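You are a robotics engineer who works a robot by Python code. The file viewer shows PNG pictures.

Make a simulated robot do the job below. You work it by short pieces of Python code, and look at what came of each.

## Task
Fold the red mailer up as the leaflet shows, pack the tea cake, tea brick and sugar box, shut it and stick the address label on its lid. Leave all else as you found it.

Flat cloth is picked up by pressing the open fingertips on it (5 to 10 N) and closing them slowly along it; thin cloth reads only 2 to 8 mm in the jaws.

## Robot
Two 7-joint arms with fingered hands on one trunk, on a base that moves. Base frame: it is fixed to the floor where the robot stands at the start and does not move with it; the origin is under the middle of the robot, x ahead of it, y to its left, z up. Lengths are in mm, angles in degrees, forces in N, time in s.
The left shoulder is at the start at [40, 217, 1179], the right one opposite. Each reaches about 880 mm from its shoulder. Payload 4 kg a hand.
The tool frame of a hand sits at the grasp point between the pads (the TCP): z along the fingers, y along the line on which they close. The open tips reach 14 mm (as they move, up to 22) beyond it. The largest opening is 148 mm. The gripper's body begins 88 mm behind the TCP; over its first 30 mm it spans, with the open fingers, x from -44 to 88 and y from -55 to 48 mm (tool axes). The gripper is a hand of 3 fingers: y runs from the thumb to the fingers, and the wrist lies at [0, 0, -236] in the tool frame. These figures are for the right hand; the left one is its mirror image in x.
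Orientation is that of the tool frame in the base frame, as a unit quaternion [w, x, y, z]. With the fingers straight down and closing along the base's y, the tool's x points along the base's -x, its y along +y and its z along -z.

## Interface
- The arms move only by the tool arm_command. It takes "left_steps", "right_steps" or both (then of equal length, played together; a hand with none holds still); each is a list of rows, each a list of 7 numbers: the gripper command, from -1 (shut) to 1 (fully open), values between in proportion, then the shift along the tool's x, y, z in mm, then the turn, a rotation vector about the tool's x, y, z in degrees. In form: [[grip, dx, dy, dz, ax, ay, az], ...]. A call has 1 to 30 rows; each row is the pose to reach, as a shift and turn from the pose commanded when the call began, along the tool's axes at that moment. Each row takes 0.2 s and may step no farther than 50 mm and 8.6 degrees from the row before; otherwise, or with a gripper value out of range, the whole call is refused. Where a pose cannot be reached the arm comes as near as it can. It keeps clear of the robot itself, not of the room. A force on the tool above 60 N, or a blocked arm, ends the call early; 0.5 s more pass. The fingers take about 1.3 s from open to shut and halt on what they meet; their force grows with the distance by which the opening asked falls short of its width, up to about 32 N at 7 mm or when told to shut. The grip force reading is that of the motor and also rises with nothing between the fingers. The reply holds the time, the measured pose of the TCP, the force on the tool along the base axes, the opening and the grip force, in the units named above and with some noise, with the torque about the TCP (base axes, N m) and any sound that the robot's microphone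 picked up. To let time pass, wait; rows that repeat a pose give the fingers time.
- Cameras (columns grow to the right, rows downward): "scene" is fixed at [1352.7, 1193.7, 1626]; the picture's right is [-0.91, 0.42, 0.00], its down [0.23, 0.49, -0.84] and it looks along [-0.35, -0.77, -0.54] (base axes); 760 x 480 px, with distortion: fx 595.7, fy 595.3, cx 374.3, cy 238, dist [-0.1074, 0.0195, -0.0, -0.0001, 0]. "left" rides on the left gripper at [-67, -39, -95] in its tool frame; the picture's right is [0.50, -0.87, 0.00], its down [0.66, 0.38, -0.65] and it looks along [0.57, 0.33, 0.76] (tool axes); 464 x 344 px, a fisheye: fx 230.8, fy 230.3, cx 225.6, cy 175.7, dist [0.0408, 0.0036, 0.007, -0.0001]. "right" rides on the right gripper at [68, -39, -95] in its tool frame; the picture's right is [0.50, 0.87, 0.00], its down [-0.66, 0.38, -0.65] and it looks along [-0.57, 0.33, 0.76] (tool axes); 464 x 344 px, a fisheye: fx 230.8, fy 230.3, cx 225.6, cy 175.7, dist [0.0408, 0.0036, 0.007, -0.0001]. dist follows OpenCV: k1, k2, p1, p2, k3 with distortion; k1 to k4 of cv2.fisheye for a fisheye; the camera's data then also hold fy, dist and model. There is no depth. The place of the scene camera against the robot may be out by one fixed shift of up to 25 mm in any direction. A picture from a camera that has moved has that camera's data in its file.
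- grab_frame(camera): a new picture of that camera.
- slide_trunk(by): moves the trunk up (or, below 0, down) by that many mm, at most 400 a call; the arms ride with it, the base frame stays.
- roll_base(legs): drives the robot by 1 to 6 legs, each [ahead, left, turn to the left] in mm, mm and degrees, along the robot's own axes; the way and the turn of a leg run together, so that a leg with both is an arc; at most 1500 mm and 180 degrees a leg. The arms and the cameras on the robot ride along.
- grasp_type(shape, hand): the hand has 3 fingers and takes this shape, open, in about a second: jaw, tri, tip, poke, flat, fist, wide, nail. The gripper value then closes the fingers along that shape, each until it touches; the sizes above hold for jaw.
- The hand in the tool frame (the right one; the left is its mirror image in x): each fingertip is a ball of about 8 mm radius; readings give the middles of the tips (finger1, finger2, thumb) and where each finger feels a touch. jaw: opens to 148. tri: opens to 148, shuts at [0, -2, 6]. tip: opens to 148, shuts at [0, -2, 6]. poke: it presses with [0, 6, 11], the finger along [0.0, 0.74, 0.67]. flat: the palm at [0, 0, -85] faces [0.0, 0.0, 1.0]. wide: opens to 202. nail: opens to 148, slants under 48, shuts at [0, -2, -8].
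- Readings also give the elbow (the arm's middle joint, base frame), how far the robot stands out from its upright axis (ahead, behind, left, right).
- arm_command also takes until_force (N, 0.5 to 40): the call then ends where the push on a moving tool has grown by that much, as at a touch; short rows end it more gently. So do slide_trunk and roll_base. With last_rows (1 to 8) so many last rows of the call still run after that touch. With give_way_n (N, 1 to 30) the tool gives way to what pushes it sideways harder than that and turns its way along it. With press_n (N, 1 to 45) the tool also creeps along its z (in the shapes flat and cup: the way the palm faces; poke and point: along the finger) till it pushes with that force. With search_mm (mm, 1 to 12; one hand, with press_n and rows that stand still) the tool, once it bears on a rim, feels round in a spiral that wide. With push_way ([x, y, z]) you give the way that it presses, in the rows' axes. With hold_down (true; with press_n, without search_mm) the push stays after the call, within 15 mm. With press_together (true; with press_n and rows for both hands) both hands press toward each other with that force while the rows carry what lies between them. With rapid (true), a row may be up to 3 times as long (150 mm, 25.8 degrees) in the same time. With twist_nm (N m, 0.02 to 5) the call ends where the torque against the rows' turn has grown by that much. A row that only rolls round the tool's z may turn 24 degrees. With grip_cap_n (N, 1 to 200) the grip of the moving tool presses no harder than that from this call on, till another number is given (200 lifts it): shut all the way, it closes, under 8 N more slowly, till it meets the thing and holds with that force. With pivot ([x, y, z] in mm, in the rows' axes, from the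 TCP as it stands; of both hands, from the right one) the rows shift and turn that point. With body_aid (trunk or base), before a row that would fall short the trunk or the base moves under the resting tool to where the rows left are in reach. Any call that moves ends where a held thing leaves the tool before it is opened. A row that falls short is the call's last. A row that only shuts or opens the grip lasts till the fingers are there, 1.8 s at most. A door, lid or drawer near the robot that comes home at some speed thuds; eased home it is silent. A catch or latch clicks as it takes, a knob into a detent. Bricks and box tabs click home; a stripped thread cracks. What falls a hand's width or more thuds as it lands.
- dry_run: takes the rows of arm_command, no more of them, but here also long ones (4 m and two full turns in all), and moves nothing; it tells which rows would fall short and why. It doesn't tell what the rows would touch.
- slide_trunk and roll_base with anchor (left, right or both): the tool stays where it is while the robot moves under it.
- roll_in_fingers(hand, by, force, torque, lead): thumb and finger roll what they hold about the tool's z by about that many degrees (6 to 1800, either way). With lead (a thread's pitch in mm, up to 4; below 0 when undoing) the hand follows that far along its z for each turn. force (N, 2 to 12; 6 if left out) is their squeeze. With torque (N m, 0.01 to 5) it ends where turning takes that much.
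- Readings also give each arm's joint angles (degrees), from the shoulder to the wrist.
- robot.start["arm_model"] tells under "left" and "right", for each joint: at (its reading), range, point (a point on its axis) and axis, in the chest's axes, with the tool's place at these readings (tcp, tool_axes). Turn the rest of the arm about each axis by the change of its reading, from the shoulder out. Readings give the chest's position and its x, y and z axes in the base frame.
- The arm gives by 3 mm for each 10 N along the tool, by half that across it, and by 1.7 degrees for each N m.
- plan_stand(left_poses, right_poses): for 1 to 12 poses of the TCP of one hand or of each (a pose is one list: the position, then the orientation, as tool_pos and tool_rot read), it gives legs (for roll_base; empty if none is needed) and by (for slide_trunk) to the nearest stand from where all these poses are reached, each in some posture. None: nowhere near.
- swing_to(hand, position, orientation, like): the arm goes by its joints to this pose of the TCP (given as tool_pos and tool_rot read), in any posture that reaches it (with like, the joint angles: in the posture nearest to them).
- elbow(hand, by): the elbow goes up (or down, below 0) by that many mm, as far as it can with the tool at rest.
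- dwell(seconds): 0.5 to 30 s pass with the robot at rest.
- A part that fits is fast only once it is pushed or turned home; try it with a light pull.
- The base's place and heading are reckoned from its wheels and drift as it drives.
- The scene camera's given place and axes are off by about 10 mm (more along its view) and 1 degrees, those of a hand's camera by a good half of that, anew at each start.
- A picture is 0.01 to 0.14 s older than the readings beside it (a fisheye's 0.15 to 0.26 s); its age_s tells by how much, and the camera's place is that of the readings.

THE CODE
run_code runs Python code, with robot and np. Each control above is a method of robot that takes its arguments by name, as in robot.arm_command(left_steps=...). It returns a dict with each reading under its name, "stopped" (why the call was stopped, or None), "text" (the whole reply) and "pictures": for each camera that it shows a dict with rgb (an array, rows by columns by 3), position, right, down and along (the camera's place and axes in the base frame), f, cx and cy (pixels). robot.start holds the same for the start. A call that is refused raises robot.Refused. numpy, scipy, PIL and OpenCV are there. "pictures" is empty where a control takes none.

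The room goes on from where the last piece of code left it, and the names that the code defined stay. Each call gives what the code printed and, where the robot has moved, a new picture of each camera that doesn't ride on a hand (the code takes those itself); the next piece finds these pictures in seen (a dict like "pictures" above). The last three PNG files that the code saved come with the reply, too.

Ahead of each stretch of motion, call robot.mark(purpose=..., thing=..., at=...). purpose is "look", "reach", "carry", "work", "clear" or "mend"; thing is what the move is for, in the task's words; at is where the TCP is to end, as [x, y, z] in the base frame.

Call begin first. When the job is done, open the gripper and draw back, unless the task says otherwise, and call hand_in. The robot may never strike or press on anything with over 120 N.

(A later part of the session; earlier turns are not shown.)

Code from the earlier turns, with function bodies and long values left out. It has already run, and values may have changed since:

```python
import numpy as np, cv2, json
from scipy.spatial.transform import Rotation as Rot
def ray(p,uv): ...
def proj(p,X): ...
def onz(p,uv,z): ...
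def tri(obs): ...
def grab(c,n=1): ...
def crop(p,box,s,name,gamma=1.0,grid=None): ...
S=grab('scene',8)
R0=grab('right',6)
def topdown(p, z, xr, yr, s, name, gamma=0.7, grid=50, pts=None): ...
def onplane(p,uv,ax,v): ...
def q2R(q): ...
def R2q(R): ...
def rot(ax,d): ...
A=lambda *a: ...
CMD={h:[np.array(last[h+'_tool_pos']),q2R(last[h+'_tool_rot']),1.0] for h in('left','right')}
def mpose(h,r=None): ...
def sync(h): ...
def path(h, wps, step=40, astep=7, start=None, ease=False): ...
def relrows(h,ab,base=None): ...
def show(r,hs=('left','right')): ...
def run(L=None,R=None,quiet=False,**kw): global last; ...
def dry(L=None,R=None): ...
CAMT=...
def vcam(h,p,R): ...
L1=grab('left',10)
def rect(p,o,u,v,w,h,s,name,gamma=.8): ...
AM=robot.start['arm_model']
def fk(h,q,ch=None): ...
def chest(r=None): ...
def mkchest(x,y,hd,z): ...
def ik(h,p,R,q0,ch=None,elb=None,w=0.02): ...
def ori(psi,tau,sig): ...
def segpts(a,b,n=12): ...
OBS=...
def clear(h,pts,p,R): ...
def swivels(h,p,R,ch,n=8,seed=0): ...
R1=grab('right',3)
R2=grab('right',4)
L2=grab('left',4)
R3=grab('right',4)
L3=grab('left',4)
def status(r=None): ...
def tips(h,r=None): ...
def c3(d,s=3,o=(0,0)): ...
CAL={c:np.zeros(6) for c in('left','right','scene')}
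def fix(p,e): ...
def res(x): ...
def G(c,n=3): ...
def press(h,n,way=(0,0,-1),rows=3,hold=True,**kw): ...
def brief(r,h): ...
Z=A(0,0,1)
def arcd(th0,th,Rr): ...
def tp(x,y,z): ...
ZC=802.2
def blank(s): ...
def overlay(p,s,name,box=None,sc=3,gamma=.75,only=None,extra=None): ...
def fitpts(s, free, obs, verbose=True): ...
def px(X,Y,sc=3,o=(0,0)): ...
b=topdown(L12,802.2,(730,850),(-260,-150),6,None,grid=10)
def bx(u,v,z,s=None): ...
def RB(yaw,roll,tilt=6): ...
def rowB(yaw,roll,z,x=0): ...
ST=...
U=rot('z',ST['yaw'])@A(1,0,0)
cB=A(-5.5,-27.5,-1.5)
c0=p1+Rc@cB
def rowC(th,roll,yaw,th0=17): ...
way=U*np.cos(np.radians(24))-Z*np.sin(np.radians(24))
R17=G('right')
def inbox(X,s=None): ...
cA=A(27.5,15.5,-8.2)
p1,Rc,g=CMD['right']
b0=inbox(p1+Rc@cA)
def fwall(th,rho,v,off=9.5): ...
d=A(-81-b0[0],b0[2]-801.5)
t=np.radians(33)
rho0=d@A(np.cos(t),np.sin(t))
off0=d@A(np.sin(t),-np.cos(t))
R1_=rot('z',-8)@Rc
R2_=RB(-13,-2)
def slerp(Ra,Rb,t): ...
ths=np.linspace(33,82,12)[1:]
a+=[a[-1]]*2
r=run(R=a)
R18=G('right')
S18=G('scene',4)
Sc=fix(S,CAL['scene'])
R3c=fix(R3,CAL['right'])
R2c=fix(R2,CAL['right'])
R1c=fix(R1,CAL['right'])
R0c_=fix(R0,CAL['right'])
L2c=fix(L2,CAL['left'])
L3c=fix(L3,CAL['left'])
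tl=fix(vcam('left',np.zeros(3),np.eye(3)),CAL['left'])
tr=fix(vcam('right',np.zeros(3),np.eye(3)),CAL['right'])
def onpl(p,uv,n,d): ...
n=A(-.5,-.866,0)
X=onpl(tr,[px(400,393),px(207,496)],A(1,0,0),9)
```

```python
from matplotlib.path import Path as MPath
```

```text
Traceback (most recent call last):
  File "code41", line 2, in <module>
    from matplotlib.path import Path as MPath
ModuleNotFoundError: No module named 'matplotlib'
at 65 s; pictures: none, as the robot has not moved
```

```python
OBS['sd']=segpts(A(590,164,870),A(590,164,990),8);OBS['T']=segpts(A(680,125,930),A(680,200,930),6)
OBS['leaf']=np.vstack([segpts(A(596,230,802),A(747,230,1068),15),segpts(A(747,230,1068),A(750,660,1068),20)])
OBS['disp']=np.array([[x,y,866] for x in(575,615,660,700) for y in(-28,20,72)],float)
FDIR=[A(.866,.5,0),A(-.866,.5,0),A(0,-1,0)]
def fjoints(w,shape='jaw'):
    r=8+w/2
    if shape=='nail' and w<=49:
        T=A(r,-8);Dj=T+A(19.5,-6.8)
    else:
        t=np.radians(-48+(r-8)/74*62);T=A(r,6);Dj=T-21*A(np.sin(t),np.cos(t))
    B=A(36,-92);d=np.linalg.norm(Dj-B);l1,l2=53,33.5;e=(Dj-B)/d
    x=min(l1,(l1*l1-l2*l2+d*d)/(2*d));M=B+e*x+A(e[1],-e[0])*np.sqrt(max(0,l1*l1-x*x))
    return B,M,Dj,T
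def hspheres(h,w,shape='jaw'):
    out=[];tag=[]
    for i,d in enumerate(FDIR):
        J=[d*q[0]+A(0,0,q[1]) for q in fjoints(w,shape)]
        if shape=='poke':
            J=[d*q[0]+A(0,0,q[1]) for q in (fjoints(-16) if i==2 else (A(36,-92),A(68,-55),A(45,-35),A(30,-50)))]
        for k,(n,rad) in enumerate(((7,10.5),(5,9),(4,8))):
            for q in np.linspace(J[k],J[k+1],n): out.append([*q,rad]);tag.append(f'f{i}.{k}')
        tag[-1]=f'tip{i}'
    for az in range(0,360,30):
        out.append([27*np.cos(np.radians(az)),27*np.sin(np.radians(az)),-106,19]);tag.append('palm')
    for z,rad in((-125,36),(-150,30),(-175,30),(-205,42),(-236,52)): out.append([0,0,z,rad]);tag.append('wrist')
    c=CAMT[h][0]
    for q,rad in((c*1.08+A(0,0,0),17),(c*.75+A(0,0,-42),12)): out.append([*q,rad]);tag.append('cam')
    return np.array(out),np.array(tag)
def hworld(h,p,R,w,shape='jaw'):
    s,t=hspheres(h,w,shape);return s[:,:3]@R.T+p,s[:,3],t
def pdist(X,poly,fr):
    o,a,b,n=fr;q=np.stack([(X-o)@a,(X-o)@b],1);dn=(X-o)@n;P2=np.stack([(poly-o)@a,(poly-o)@b],1)
    dm=np.full(len(X),1e9);ins=np.zeros(len(X),bool)
    for i in range(len(P2)):
        p,r_=P2[i],P2[(i+1)%len(P2)];e=r_-p;t=np.clip((q-p)@e/(e@e),0,1);dm=np.minimum(dm,np.linalg.norm(q-p-t[:,None]*e,axis=1))
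        ins^=((p[1]>q[:,1])!=(r_[1]>q[:,1]))&(q[:,0]<(r_[0]-p[0])*(q[:,1]-p[1])/(r_[1]-p[1]+1e-12)+p[0])
    return np.hypot(np.where(ins,0,dm),dn+1.1)-1.1
def hclear(h,p,R,w,s,shape='jaw',lim=15,skip=()):
    X,rad,tag=hworld(h,p,R,w,shape);Pn,F=blank(s);out={}
    for k in Pn:
        if k.startswith('slot') or k in skip: continue
        d=pdist(X,Pn[k],F[k])-rad;i=d.argmin()
        if d[i]<lim: out[k]=(int(round(d[i])),str(tag[i]))
    return out
def hh(pl,Rl,wl,pr,Rr,wr,sl='jaw',sr='jaw'):
    X,a,t=hworld('left',pl,Rl,wl,sl);Y,b,t2=hworld('right',pr,Rr,wr,sr);d=np.linalg.norm(X[:,None]-Y[None],axis=2)-a[:,None]-b[None];i,j=np.unravel_index(d.argmin(),d.shape);return int(d[i,j]),str(t[i]),str(t2[j])
def ontop(h,R,w,xy,z=None,shape='jaw'):
    X,rad,_=hworld(h,np.zeros(3),R,w,shape);return A(xy[0],xy[1],(ZC if z is None else z)-(X[:,2]-rad).min())
def reach(h,p,R,ch=None):
    ch=ch or chest();sh=ch[0]+ch[1]@np.array(AM[h]['point'][1]);return int(np.linalg.norm(p-236*R[:,2]-sh))
print('now',hclear('left',*mpose('left'),0,dict(ST,f=82)),hh(*mpose('left'),0,*mpose('right'),47,sr='nail'))
T=dict(x=797,y=-222,yaw=-14)
for k in('wR','iR','iL','efL'): print(k,blank(dict(T,f=66))[0][k].round().tolist())
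for hd,tau,u in((-35,38,45),(-50,35,30),(-60,35,15),(-60,35,-5),(-60,30,-10),(-45,25,-10),(-45,20,-15)):
    R=ori(T['yaw']+hd,tau,30);p=ontop('left',R,0,bx(u,70,0,T))
    print(hd,tau,u,reach('left',p,R),'F108',hclear('left',p,R,0,dict(T,f=110),lim=30,skip=('floor','sL')),'B108',hclear('left',p,R,0,dict(T,f=90,b=110,lid=-12),lim=30,skip=('floor','sL')))
```

```text
now {'floor': (-5, 'tip0'), 'f': (7, 'palm'), 'efL': (6, 'palm'), 'sL': (9, 'f0.1')} (31, 'palm', 'f0.0')
wR [[924.0, -366.0, 802.0], [924.0, -382.0, 802.0], [932.0, -401.0, 802.0], [948.0, -425.0, 802.0], [968.0, -445.0, 802.0], [1024.0, -459.0, 802.0], [1068.0, -402.0, 802.0]]
iR [[674.0, -402.0, 802.0], [659.0, -474.0, 802.0], [800.0, -509.0, 802.0], [821.0, -438.0, 802.0]]
iL [[773.0, -6.0, 802.0], [794.0, 65.0, 802.0], [935.0, 30.0, 802.0], [920.0, -42.0, 802.0]]
efL [[747.0, -85.0, 804.0], [764.0, -17.0, 804.0], [763.0, -13.0, 808.0], [744.0, -8.0, 852.0], [734.0, -28.0, 863.0], [719.0, -78.0, 868.0]]
-35 38 45 610 F108 {'f': (11, 'palm'), 'efL': (15, 'palm'), 'b': (22, 'tip1')} B108 {'b': (-7, 'f1.0'), 'ebL': (6, 'f1.0'), 'lid': (-16, 'cam'), 'wL': (-2, 'f1.0')}
-50 35 30 618 F108 {'f': (13, 'palm'), 'efL': (15, 'palm')} B108 {'b': (-1, 'f1.0'), 'ebL': (12, 'f1.0'), 'lid': (-9, 'cam'), 'wL': (2, 'f1.0')}
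-60 35 15 619 F108 {'f': (11, 'palm'), 'efL': (12, 'palm')} B108 {'f': (27, 'palm'), 'efL': (28, 'palm'), 'b': (9, 'f1.0'), 'ebL': (20, 'f1.0'), 'lid': (7, 'cam'), 'wL': (12, 'f1.0')}
-60 35 -5 601 F108 {'f': (4, 'palm'), 'efL': (2, 'f0.0')} B108 {'f': (11, 'palm'), 'efL': (12, 'palm'), 'b': (28, 'f1.0'), 'lid': (27, 'cam')}
-60 30 -10 603 F108 {'f': (3, 'f2.0'), 'efL': (1, 'f0.0')} B108 {'f': (14, 'palm'), 'efL': (15, 'palm'), 'lid': (27, 'cam')}
-45 25 -10 597 F108 {'f': (-10, 'f0.0'), 'efL': (-6, 'f0.0')} B108 {'f': (13, 'f0.0'), 'efL': (13, 'f0.0'), 'lid': (15, 'cam')}
-45 20 -15 606 F108 {'f': (-8, 'f0.0'), 'efL': (-1, 'f0.0')} B108 {'f': (13, 'f0.0'), 'efL': (15, 'f0.0'), 'lid': (12, 'cam')}
at 65 s; pictures: none, as the robot has not moved
```

```python
sync('right');p1,Rc,g=CMD['right']
Rg=RB(0,0,16);pg=fwall(67,46,4,off=3)
a=path('right',[(pg,Rg,g,4)]);a+=[(pg,Rg,-1)]
print(hclear('right',pg,Rg,47,dict(ST,f=67),'nail'),hh(*mpose('left'),0,pg,Rg,47,sr='nail'))
robot.mark(purpose='reach',thing='red mailer front wall',at=pg.tolist())
r=run(R=a,grip_cap_n=20);print(r['right_fingertips'])
R19=G('right');overlay(R19,dict(ST,f=67),'a.png')
```

```text
{'f': (8, 'tip0')} (52, 'f2.0', 'f1.1')
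t 66.9 stopped: None
  right [ 815.3 -196.   842.8] err [-2.8 -0.7  0.1] aerr 0.2 F [-2.2, -0.6, -0.3] w 24.8 gf 0.0 elb [558.7, -398.6, 1107.8] q [64, 35, -79, 88, -148, 87, 141]
  extra {'left_still pressing with': 25, 'left_touch': [None, [18.6, 14.5, -2.4], None], 'right_touch': [[11.8, 13.1, -9.5], None, [-6.1, -19.2, -8.4]], "right joints allow a turn about the tool's z of": [40.0, -340.0]}
[[17.9, 9.5, -6.9], [-16.1, 8.8, -8.5], [0.7, -22.2, -6.6]]
at 67 s; pictures: scene, a.png
```

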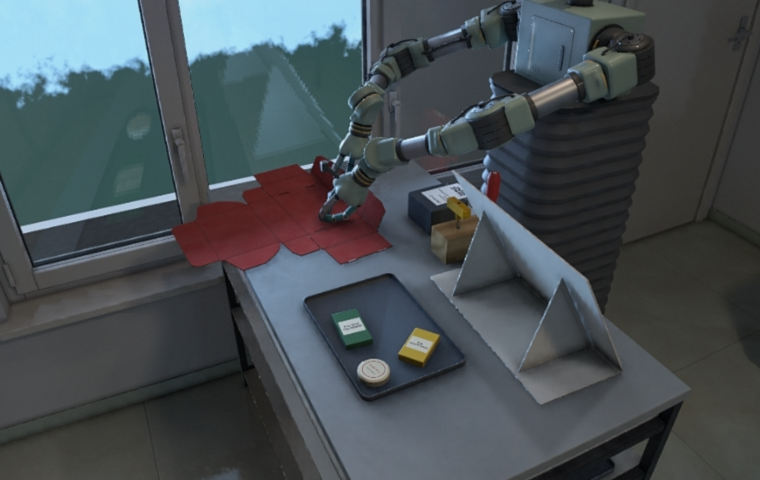

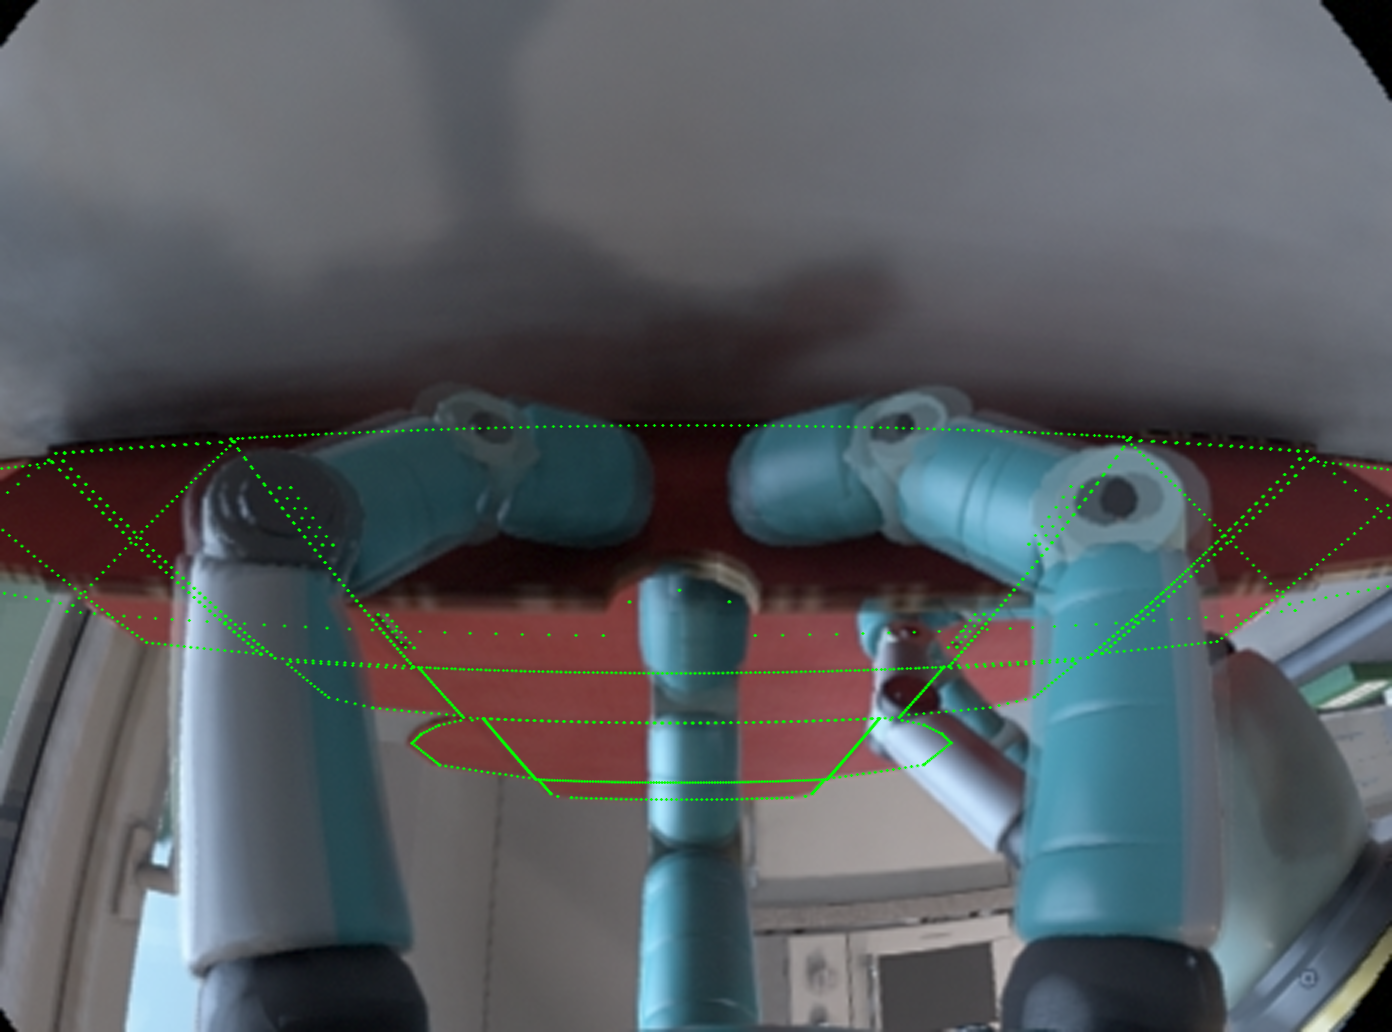

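```python
last=robot.dwell(seconds=0.6);show(last);print(last['right_fingertips'])
R19=G('right');S19=G('scene');overlay(R19,dict(ST,f=65),'a.png');overlay(S19,dict(ST,f=65),'b.png',(250,130,420,290),8)
```

```text
t 68.0 stopped: None
  left [ 912.6 -104.   815.2] err [ 1.6 -2.8 -1.3] aerr 0.2 F [3.2, -2.0, 22.0] w 0.0 gf 32.4 elb [613.2, 160.1, 1114.0] q [71, -4, -106, 45, -124, 36, -38]
  right [ 815.2 -196.1  843.2] err [-2.9 -0.8  0.5] aerr 0.2 F [-3.9, -1.5, -0.5] w 0.0 gf 7.7 elb [558.7, -398.6, 1107.8] q [64, 35, -79, 88, -148, 88, 141]
  extra {'left_mean force': [2.93, -1.52, 23.58], 'left_still pressing with': 25, 'left_touch': [None, [18.9, 14.7, -2.3], None], 'right_mean force': [-3.37, -0.65, 0.15], 'right_touch': [[1.8, 3.8, -7.0], [-4.0, 1.8, -6.1], [-4.1, -6.4, -7.3]]}
[[8.1, 3.0, -6.1], [-9.4, 4.8, -6.9], [0.1, -8.8, -5.6]]
at 68 s; pictures: scene, a.png, b.png
```

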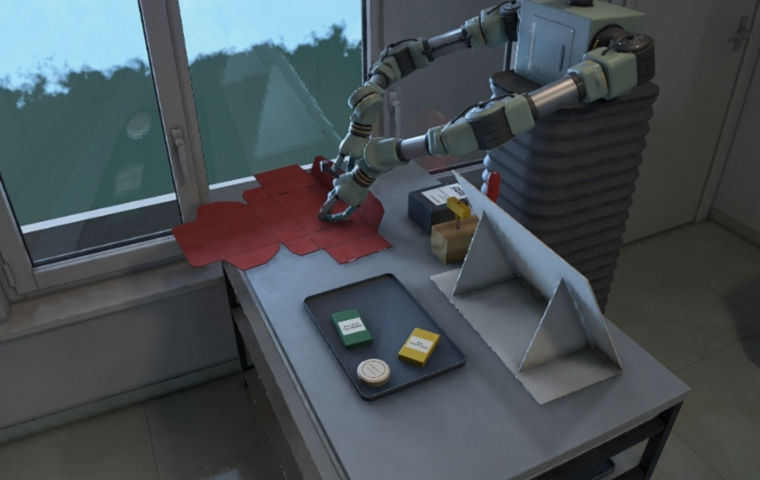

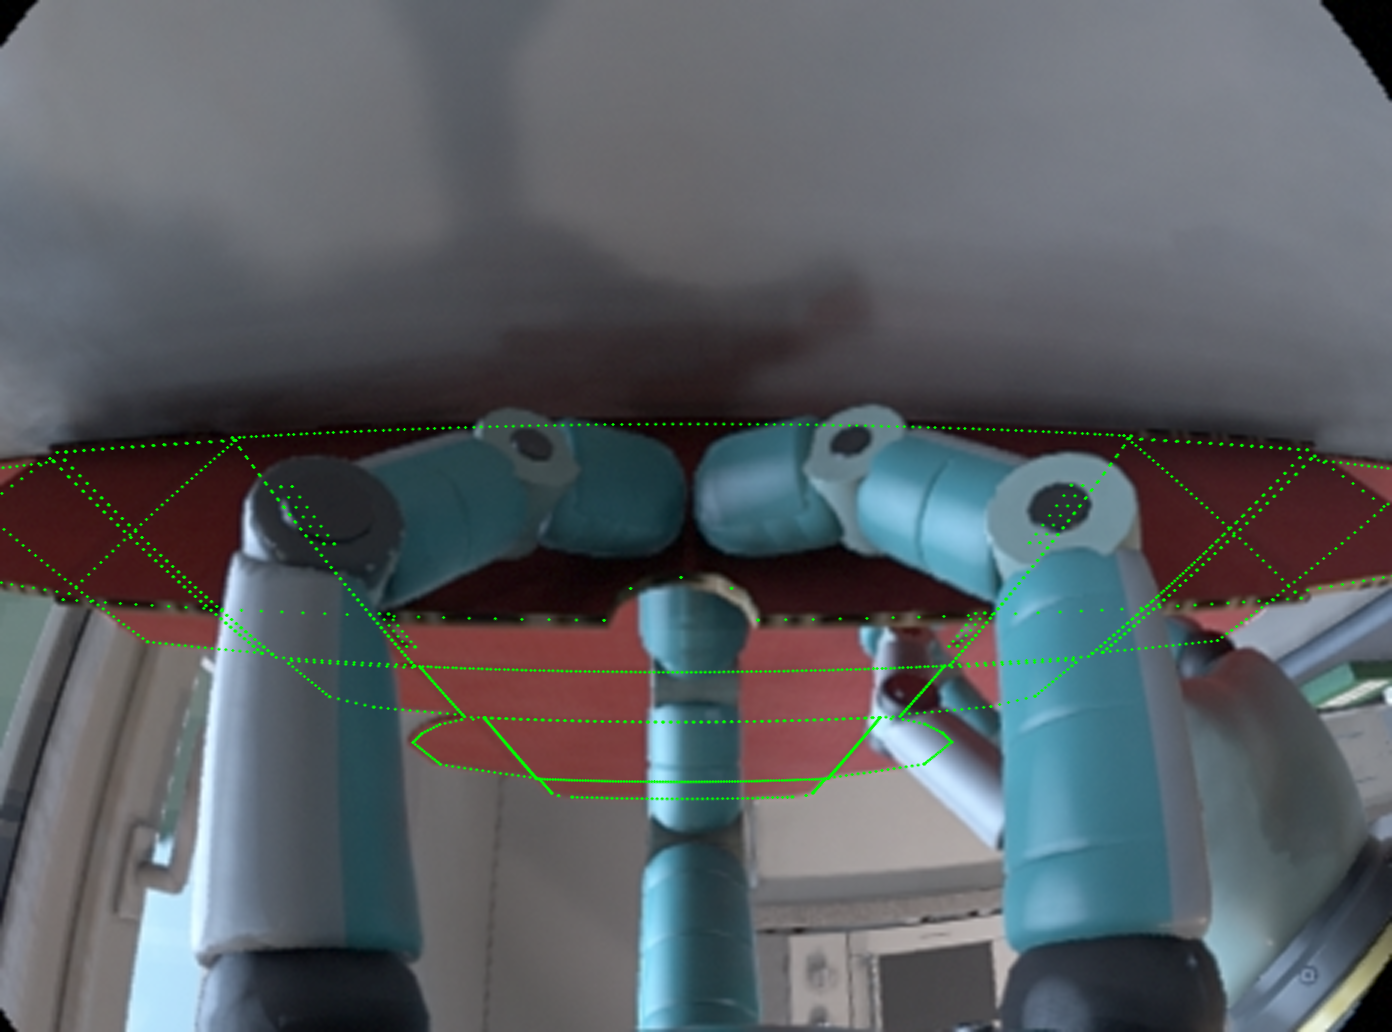

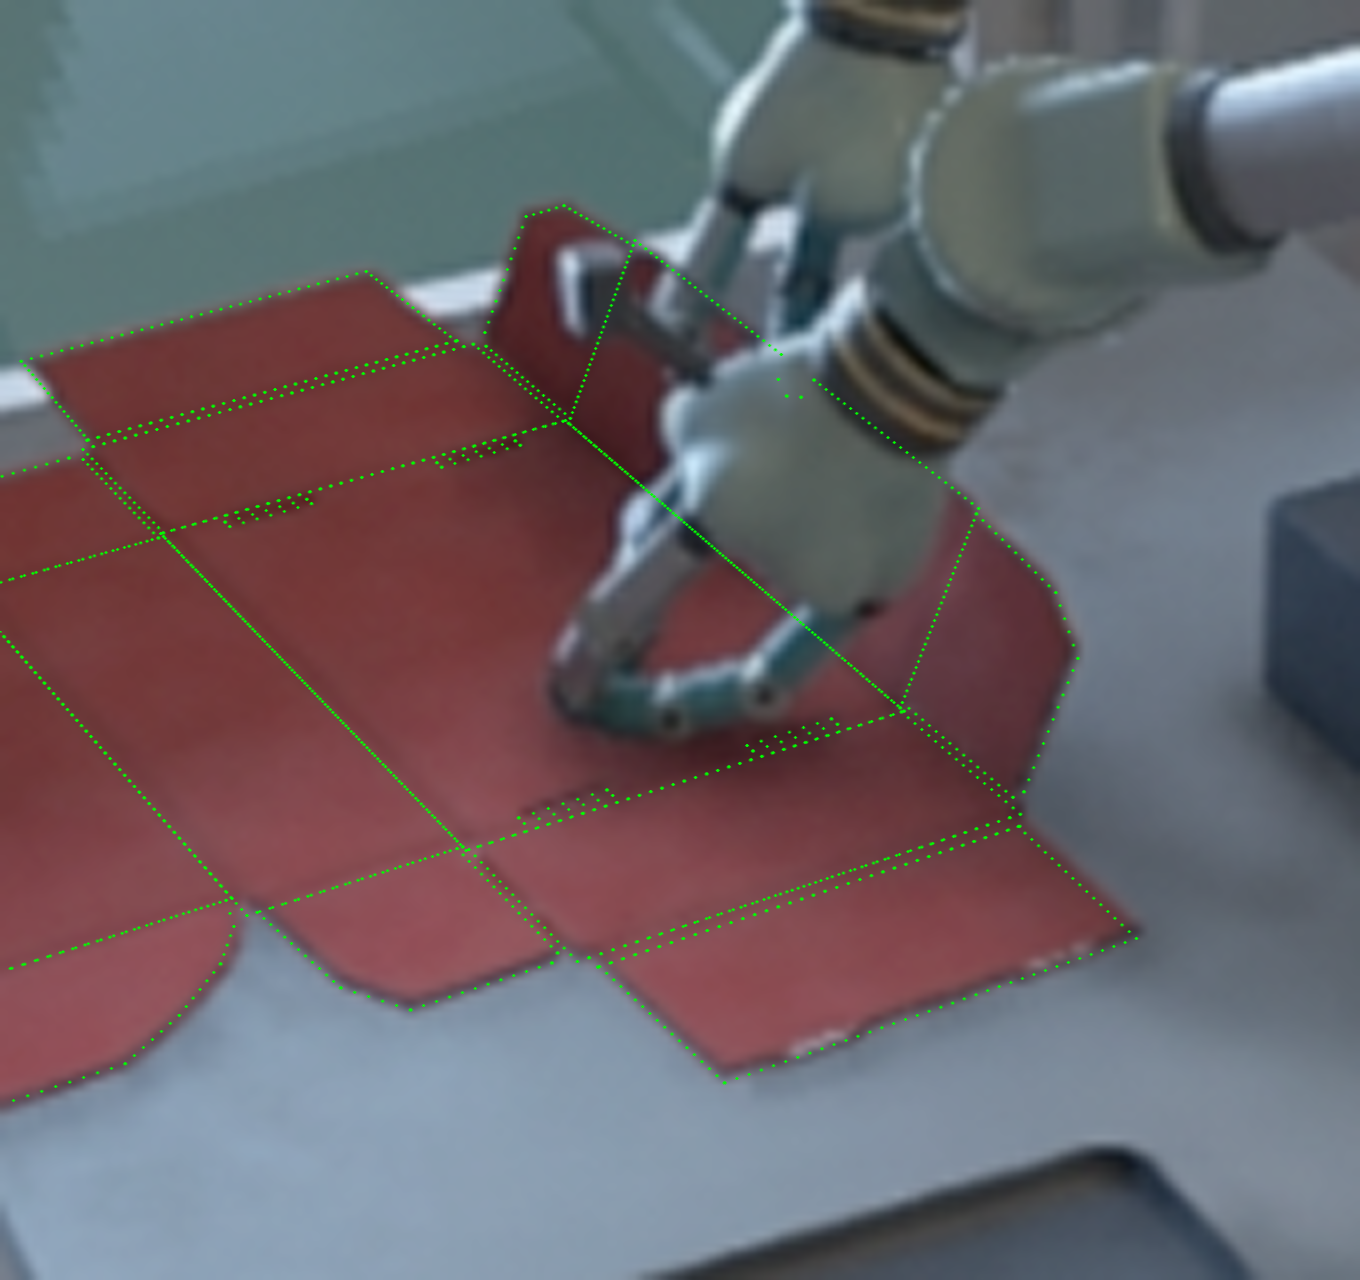

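```python
sync('left');sync('right')
robot.mark(purpose='clear',thing='red mailer floor',at=(CMD['left'][0]+A(0,0,30)).tolist())
r=run(L=path('left',[(CMD['left'][0]+A(0,0,30),None,None,4)]));show(r,('right',))
R20=G('right');S20=G('scene');L20=G('left');overlay(R20,dict(ST,f=65),'a.png');overlay(S20,dict(ST,f=65),'b.png',(150,120,450,300),5)
```

```text
t 69.5 stopped: None
  left [ 909.6 -101.7  829.8] err [ -3.    2.3 -15.4] aerr 0.4 F [-0.1, 0.7, -0.1] w 0.0 gf 32.0 elb [620.3, 179.3, 1129.2] q [74, -1, -106, 51, -128, 39, -33]
  extra {'right_touch': [[1.1, -0.2, -8.5], [-4.6, 2.0, -1.0], [-1.7, -4.8, -7.4]], "left joints allow a turn about the tool's z of": [150.0, -240.0]}
t 69.5 stopped: None
  right [ 817.1 -194.9  842.5] err [ 1.9  1.2 -0.7] aerr 0.2 F [1.0, -0.6, 0.6] w 0.0 gf 14.8 elb [557.4, -402.0, 1106.8] q [64, 35, -79, 89, -149, 88, 142]
  extra {'right_touch': [[1.1, -0.2, -8.5], [-4.6, 2.0, -1.0], [-1.7, -4.8, -7.4]], "left joints allow a turn about the tool's z of": [150.0, -240.0]}
at 70 s; pictures: scene, a.png, b.png
```

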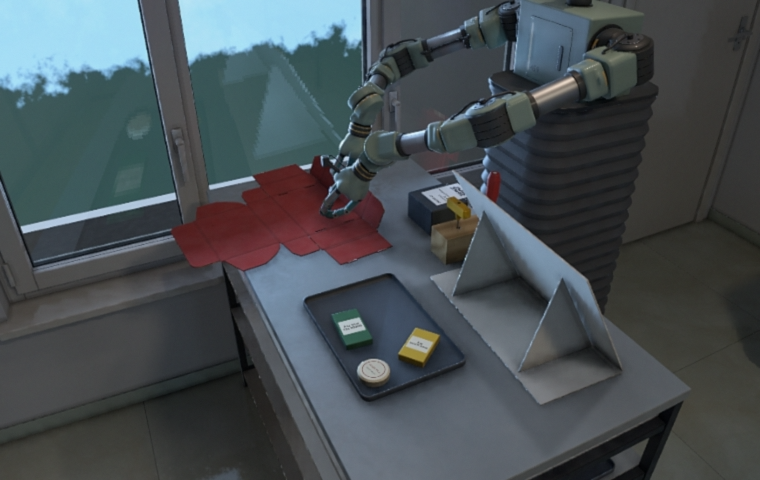

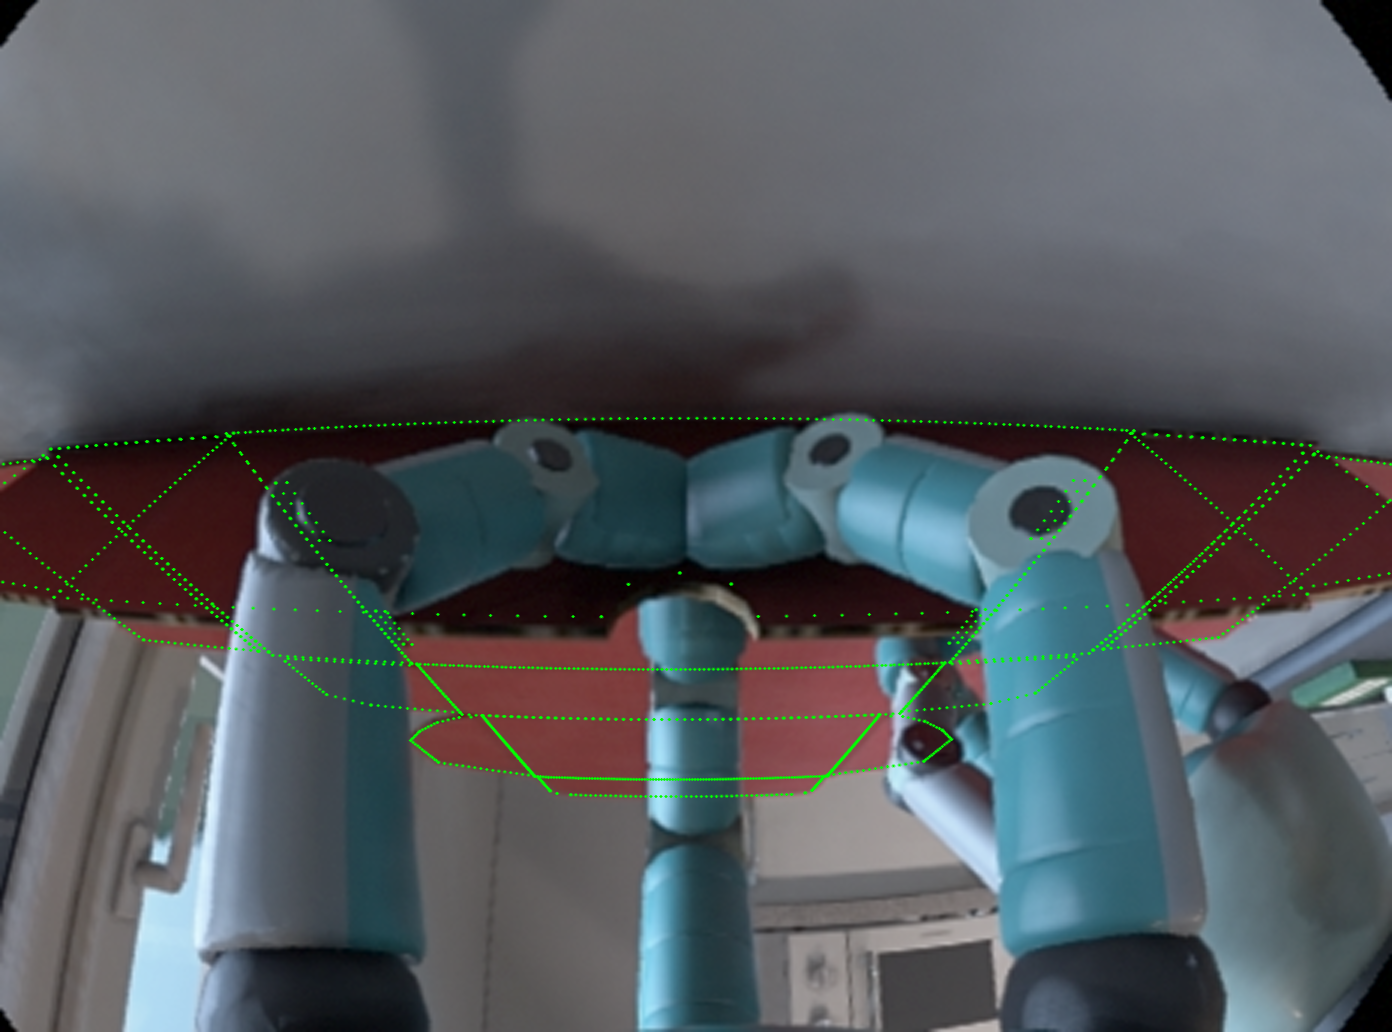

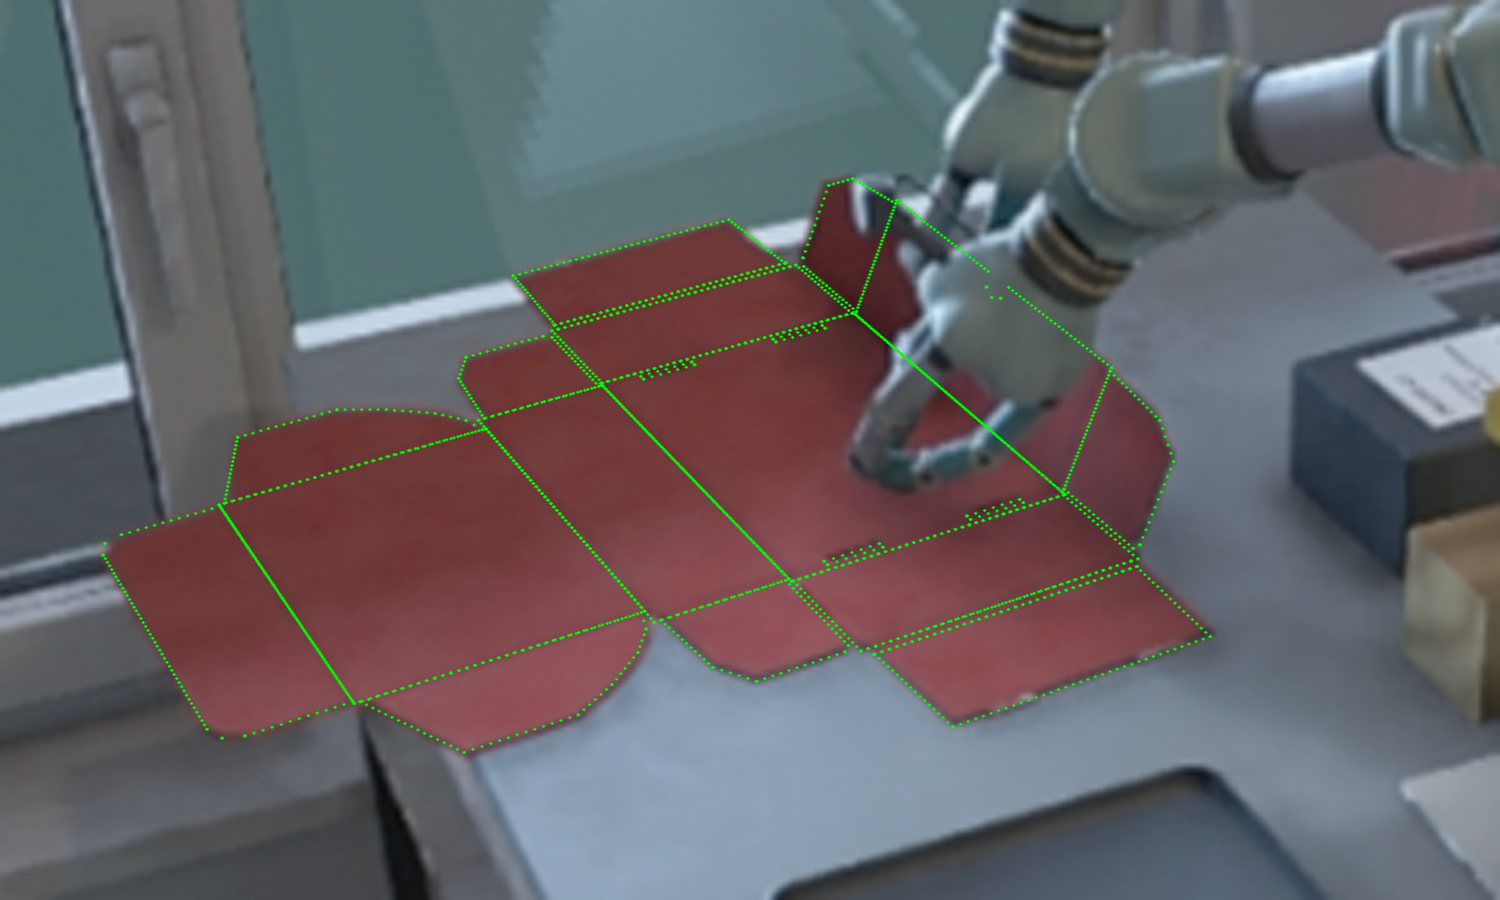

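```python
tq=[robot.grab_frame(camera='right') for _ in range(8)]
print('torque',np.mean([t['right_wrist_torque'] for t in tq],0)*100,'force',np.mean([t['right_wrist_force'] for t in tq],0))
sync('left');sync('right')
T=dict(x=797,y=-222,yaw=-14)
def boxT(s): return A(s['x'],s['y'],0),rot('z',s['yaw'])
def lerpS(a,b,t): return {k:a[k]+(b[k]-a[k])*t for k in('x','y','yaw')}
def ride(pose,s0,s1):
    o0,R0_=boxT(s0);o1,R1_=boxT(s1);dR=R1_@R0_.T;return o1+dR@(pose[0]-o0),dR@pose[1]
def ease(n): t=np.arange(1,n+1)/n;return .5*t+.5*(3*t*t-2*t**3)
RH=ori(T['yaw']-60,35,30);pH=ontop('left',RH,0,bx(14,70,0,T))+A(0,0,18)
a=[];b=[]
for t in ease(11):
    s=lerpS(ST,T,t);b.append((*ride(CMD['right'],ST,s),-1))
    a.append((CMD['left'][0]+(pH-CMD['left'][0])*t,slerp(CMD['left'][1],RH,t),-1))
    print(hclear('left',a[-1][0],a[-1][1],0,dict(s,f=67),lim=12),hh(a[-1][0],a[-1][1],0,b[-1][0],b[-1][1],0,sr='nail'),reach('left',*a[-1][:2]))
d=dry(a,b)
```

```text
Traceback (most recent call last):
  File "code46", line 3, in <module>
    print('torque',np.mean([t['right_wrist_torque'] for t in tq],0)*100,'force',np.mean([t['right_wrist_force'] for t in tq],0))
                            ~^^^^^^^^^^^^^^^^^^^^^^
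KeyError: 'right_wrist_torque'
at 70 s; pictures: none, as the robot has not moved
```

```python
print(last['right_wrist_torque'])
sync('left');sync('right')
T=dict(x=797,y=-222,yaw=-14)
def boxT(s): return A(s['x'],s['y'],0),rot('z',s['yaw'])
def lerpS(a,b,t): return {k:a[k]+(b[k]-a[k])*t for k in('x','y','yaw')}
def ride(pose,s0,s1):
    o0,R0_=boxT(s0);o1,R1_=boxT(s1);dR=R1_@R0_.T;return o1+dR@(pose[0]-o0),dR@pose[1]
def ease(n): t=np.arange(1,n+1)/n;return .5*t+.5*(3*t*t-2*t**3)
RH=ori(T['yaw']-60,35,30);pH=ontop('left',RH,0,bx(14,70,0,T))+A(0,0,18)
a=[];b=[]
for t in ease(11):
    s=lerpS(ST,T,t);b.append((*ride(CMD['right'],ST,s),-1))
    a.append((CMD['left'][0]+(pH-CMD['left'][0])*t,slerp(CMD['left'][1],RH,t),-1))
    print(hclear('left',a[-1][0],a[-1][1],0,dict(s,f=67),lim=12),hh(a[-1][0],a[-1][1],0,b[-1][0],b[-1][1],0,sr='nail'),reach('left',*a[-1][:2]))
d=dry(a,b)
```

```text
[0.04, -0.16, -0.04]
{'floor': (10, 'tip0')} (56, 'f2.0', 'f1.0') 609
{'floor': (11, 'tip0')} (55, 'f2.0', 'f1.0') 607
{'floor': (12, 'tip0')} (54, 'f2.0', 'f1.0') 606
{} (53, 'f2.0', 'f1.0') 604
{} (53, 'f2.0', 'f1.0') 603
{} (52, 'f2.0', 'f1.0') 603
{} (53, 'f2.0', 'f1.0') 604
{} (53, 'f2.0', 'f1.0') 605
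{} (54, 'f2.0', 'f1.0') 606
{} (54, 'f2.0', 'f1.0') 607
{} (55, 'f2.0', 'f1.0') 608
every row is in reach
left fingertips at the last pose, as now bent (base frame): [[834.0, -166.0, 837.0], [830.0, -157.0, 833.0], [825.0, -165.0, 837.0]]
right fingertips at the last pose, as now bent (base frame): [[693.0, -187.0, 849.0], [706.0, -195.0, 853.0], [691.0, -198.0, 850.0]]
at 70 s; pictures: scene
```

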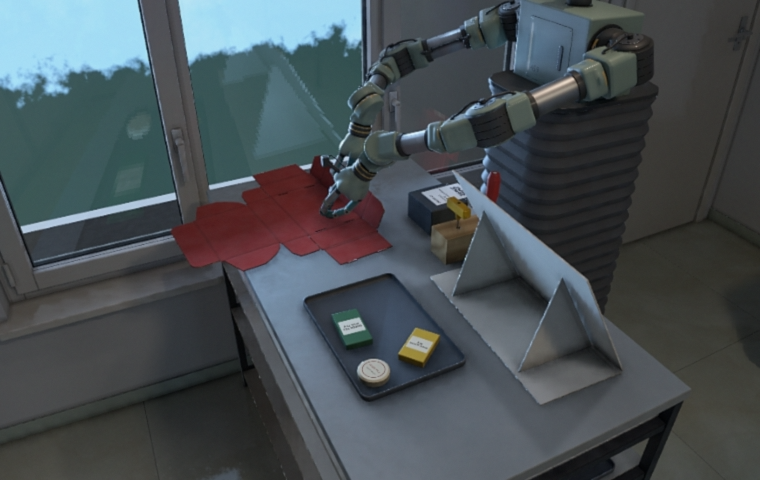

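```python
robot.mark(purpose='carry',thing='red mailer',at=b[-1][0].tolist())
r=run(a,b);status();print(r['right_wrist_torque'],r['stands out'])
R21=G('right');S21=G('scene');L21=G('left');s=dict(T,f=67);overlay(R21,s,'a.png');overlay(S21,s,'b.png',(180,110,480,290),5);overlay(L21,s,'c.png')
```

```text
t 72.4 stopped: None
  left [ 827.3 -157.6  838.9] err [-0.2 -0.1  1.2] aerr 0.5 F [-0.4, 0.2, 0.1] w 0.0 gf 32.4 elb [618.4, 175.4, 1127.6] q [73, -2, -101, 52, -94, 45, -98]
  right [ 700.6 -195.4  843.4] err [ 2.1 -2.7  0.9] aerr 1.0 F [0.5, 0.1, 0.2] w 0.0 gf 20.3 elb [525.0, -437.3, 1095.4] q [60, 41, -82, 115, -164, 105, 174]
  extra {'right_touch': [[3.0, -0.4, -7.7], [-7.1, -1.5, -1.2], None], "left joints allow a turn about the tool's z of": [70.0, -270.0], "right joints allow a turn about the tool's z of": [0.0, -360.0]}
left {'sd': 57, 'T': 101, 'leaf': 70, 'disp': 79, 'ymin': -191}
right {'sd': 291, 'T': 250, 'leaf': 354, 'disp': 114, 'ymin': -507}
[-0.05, -0.2, 0.1] [640.0, 276.0, 276.0, 504.0]
at 72 s; pictures: scene, a.png, b.png, c.png
```

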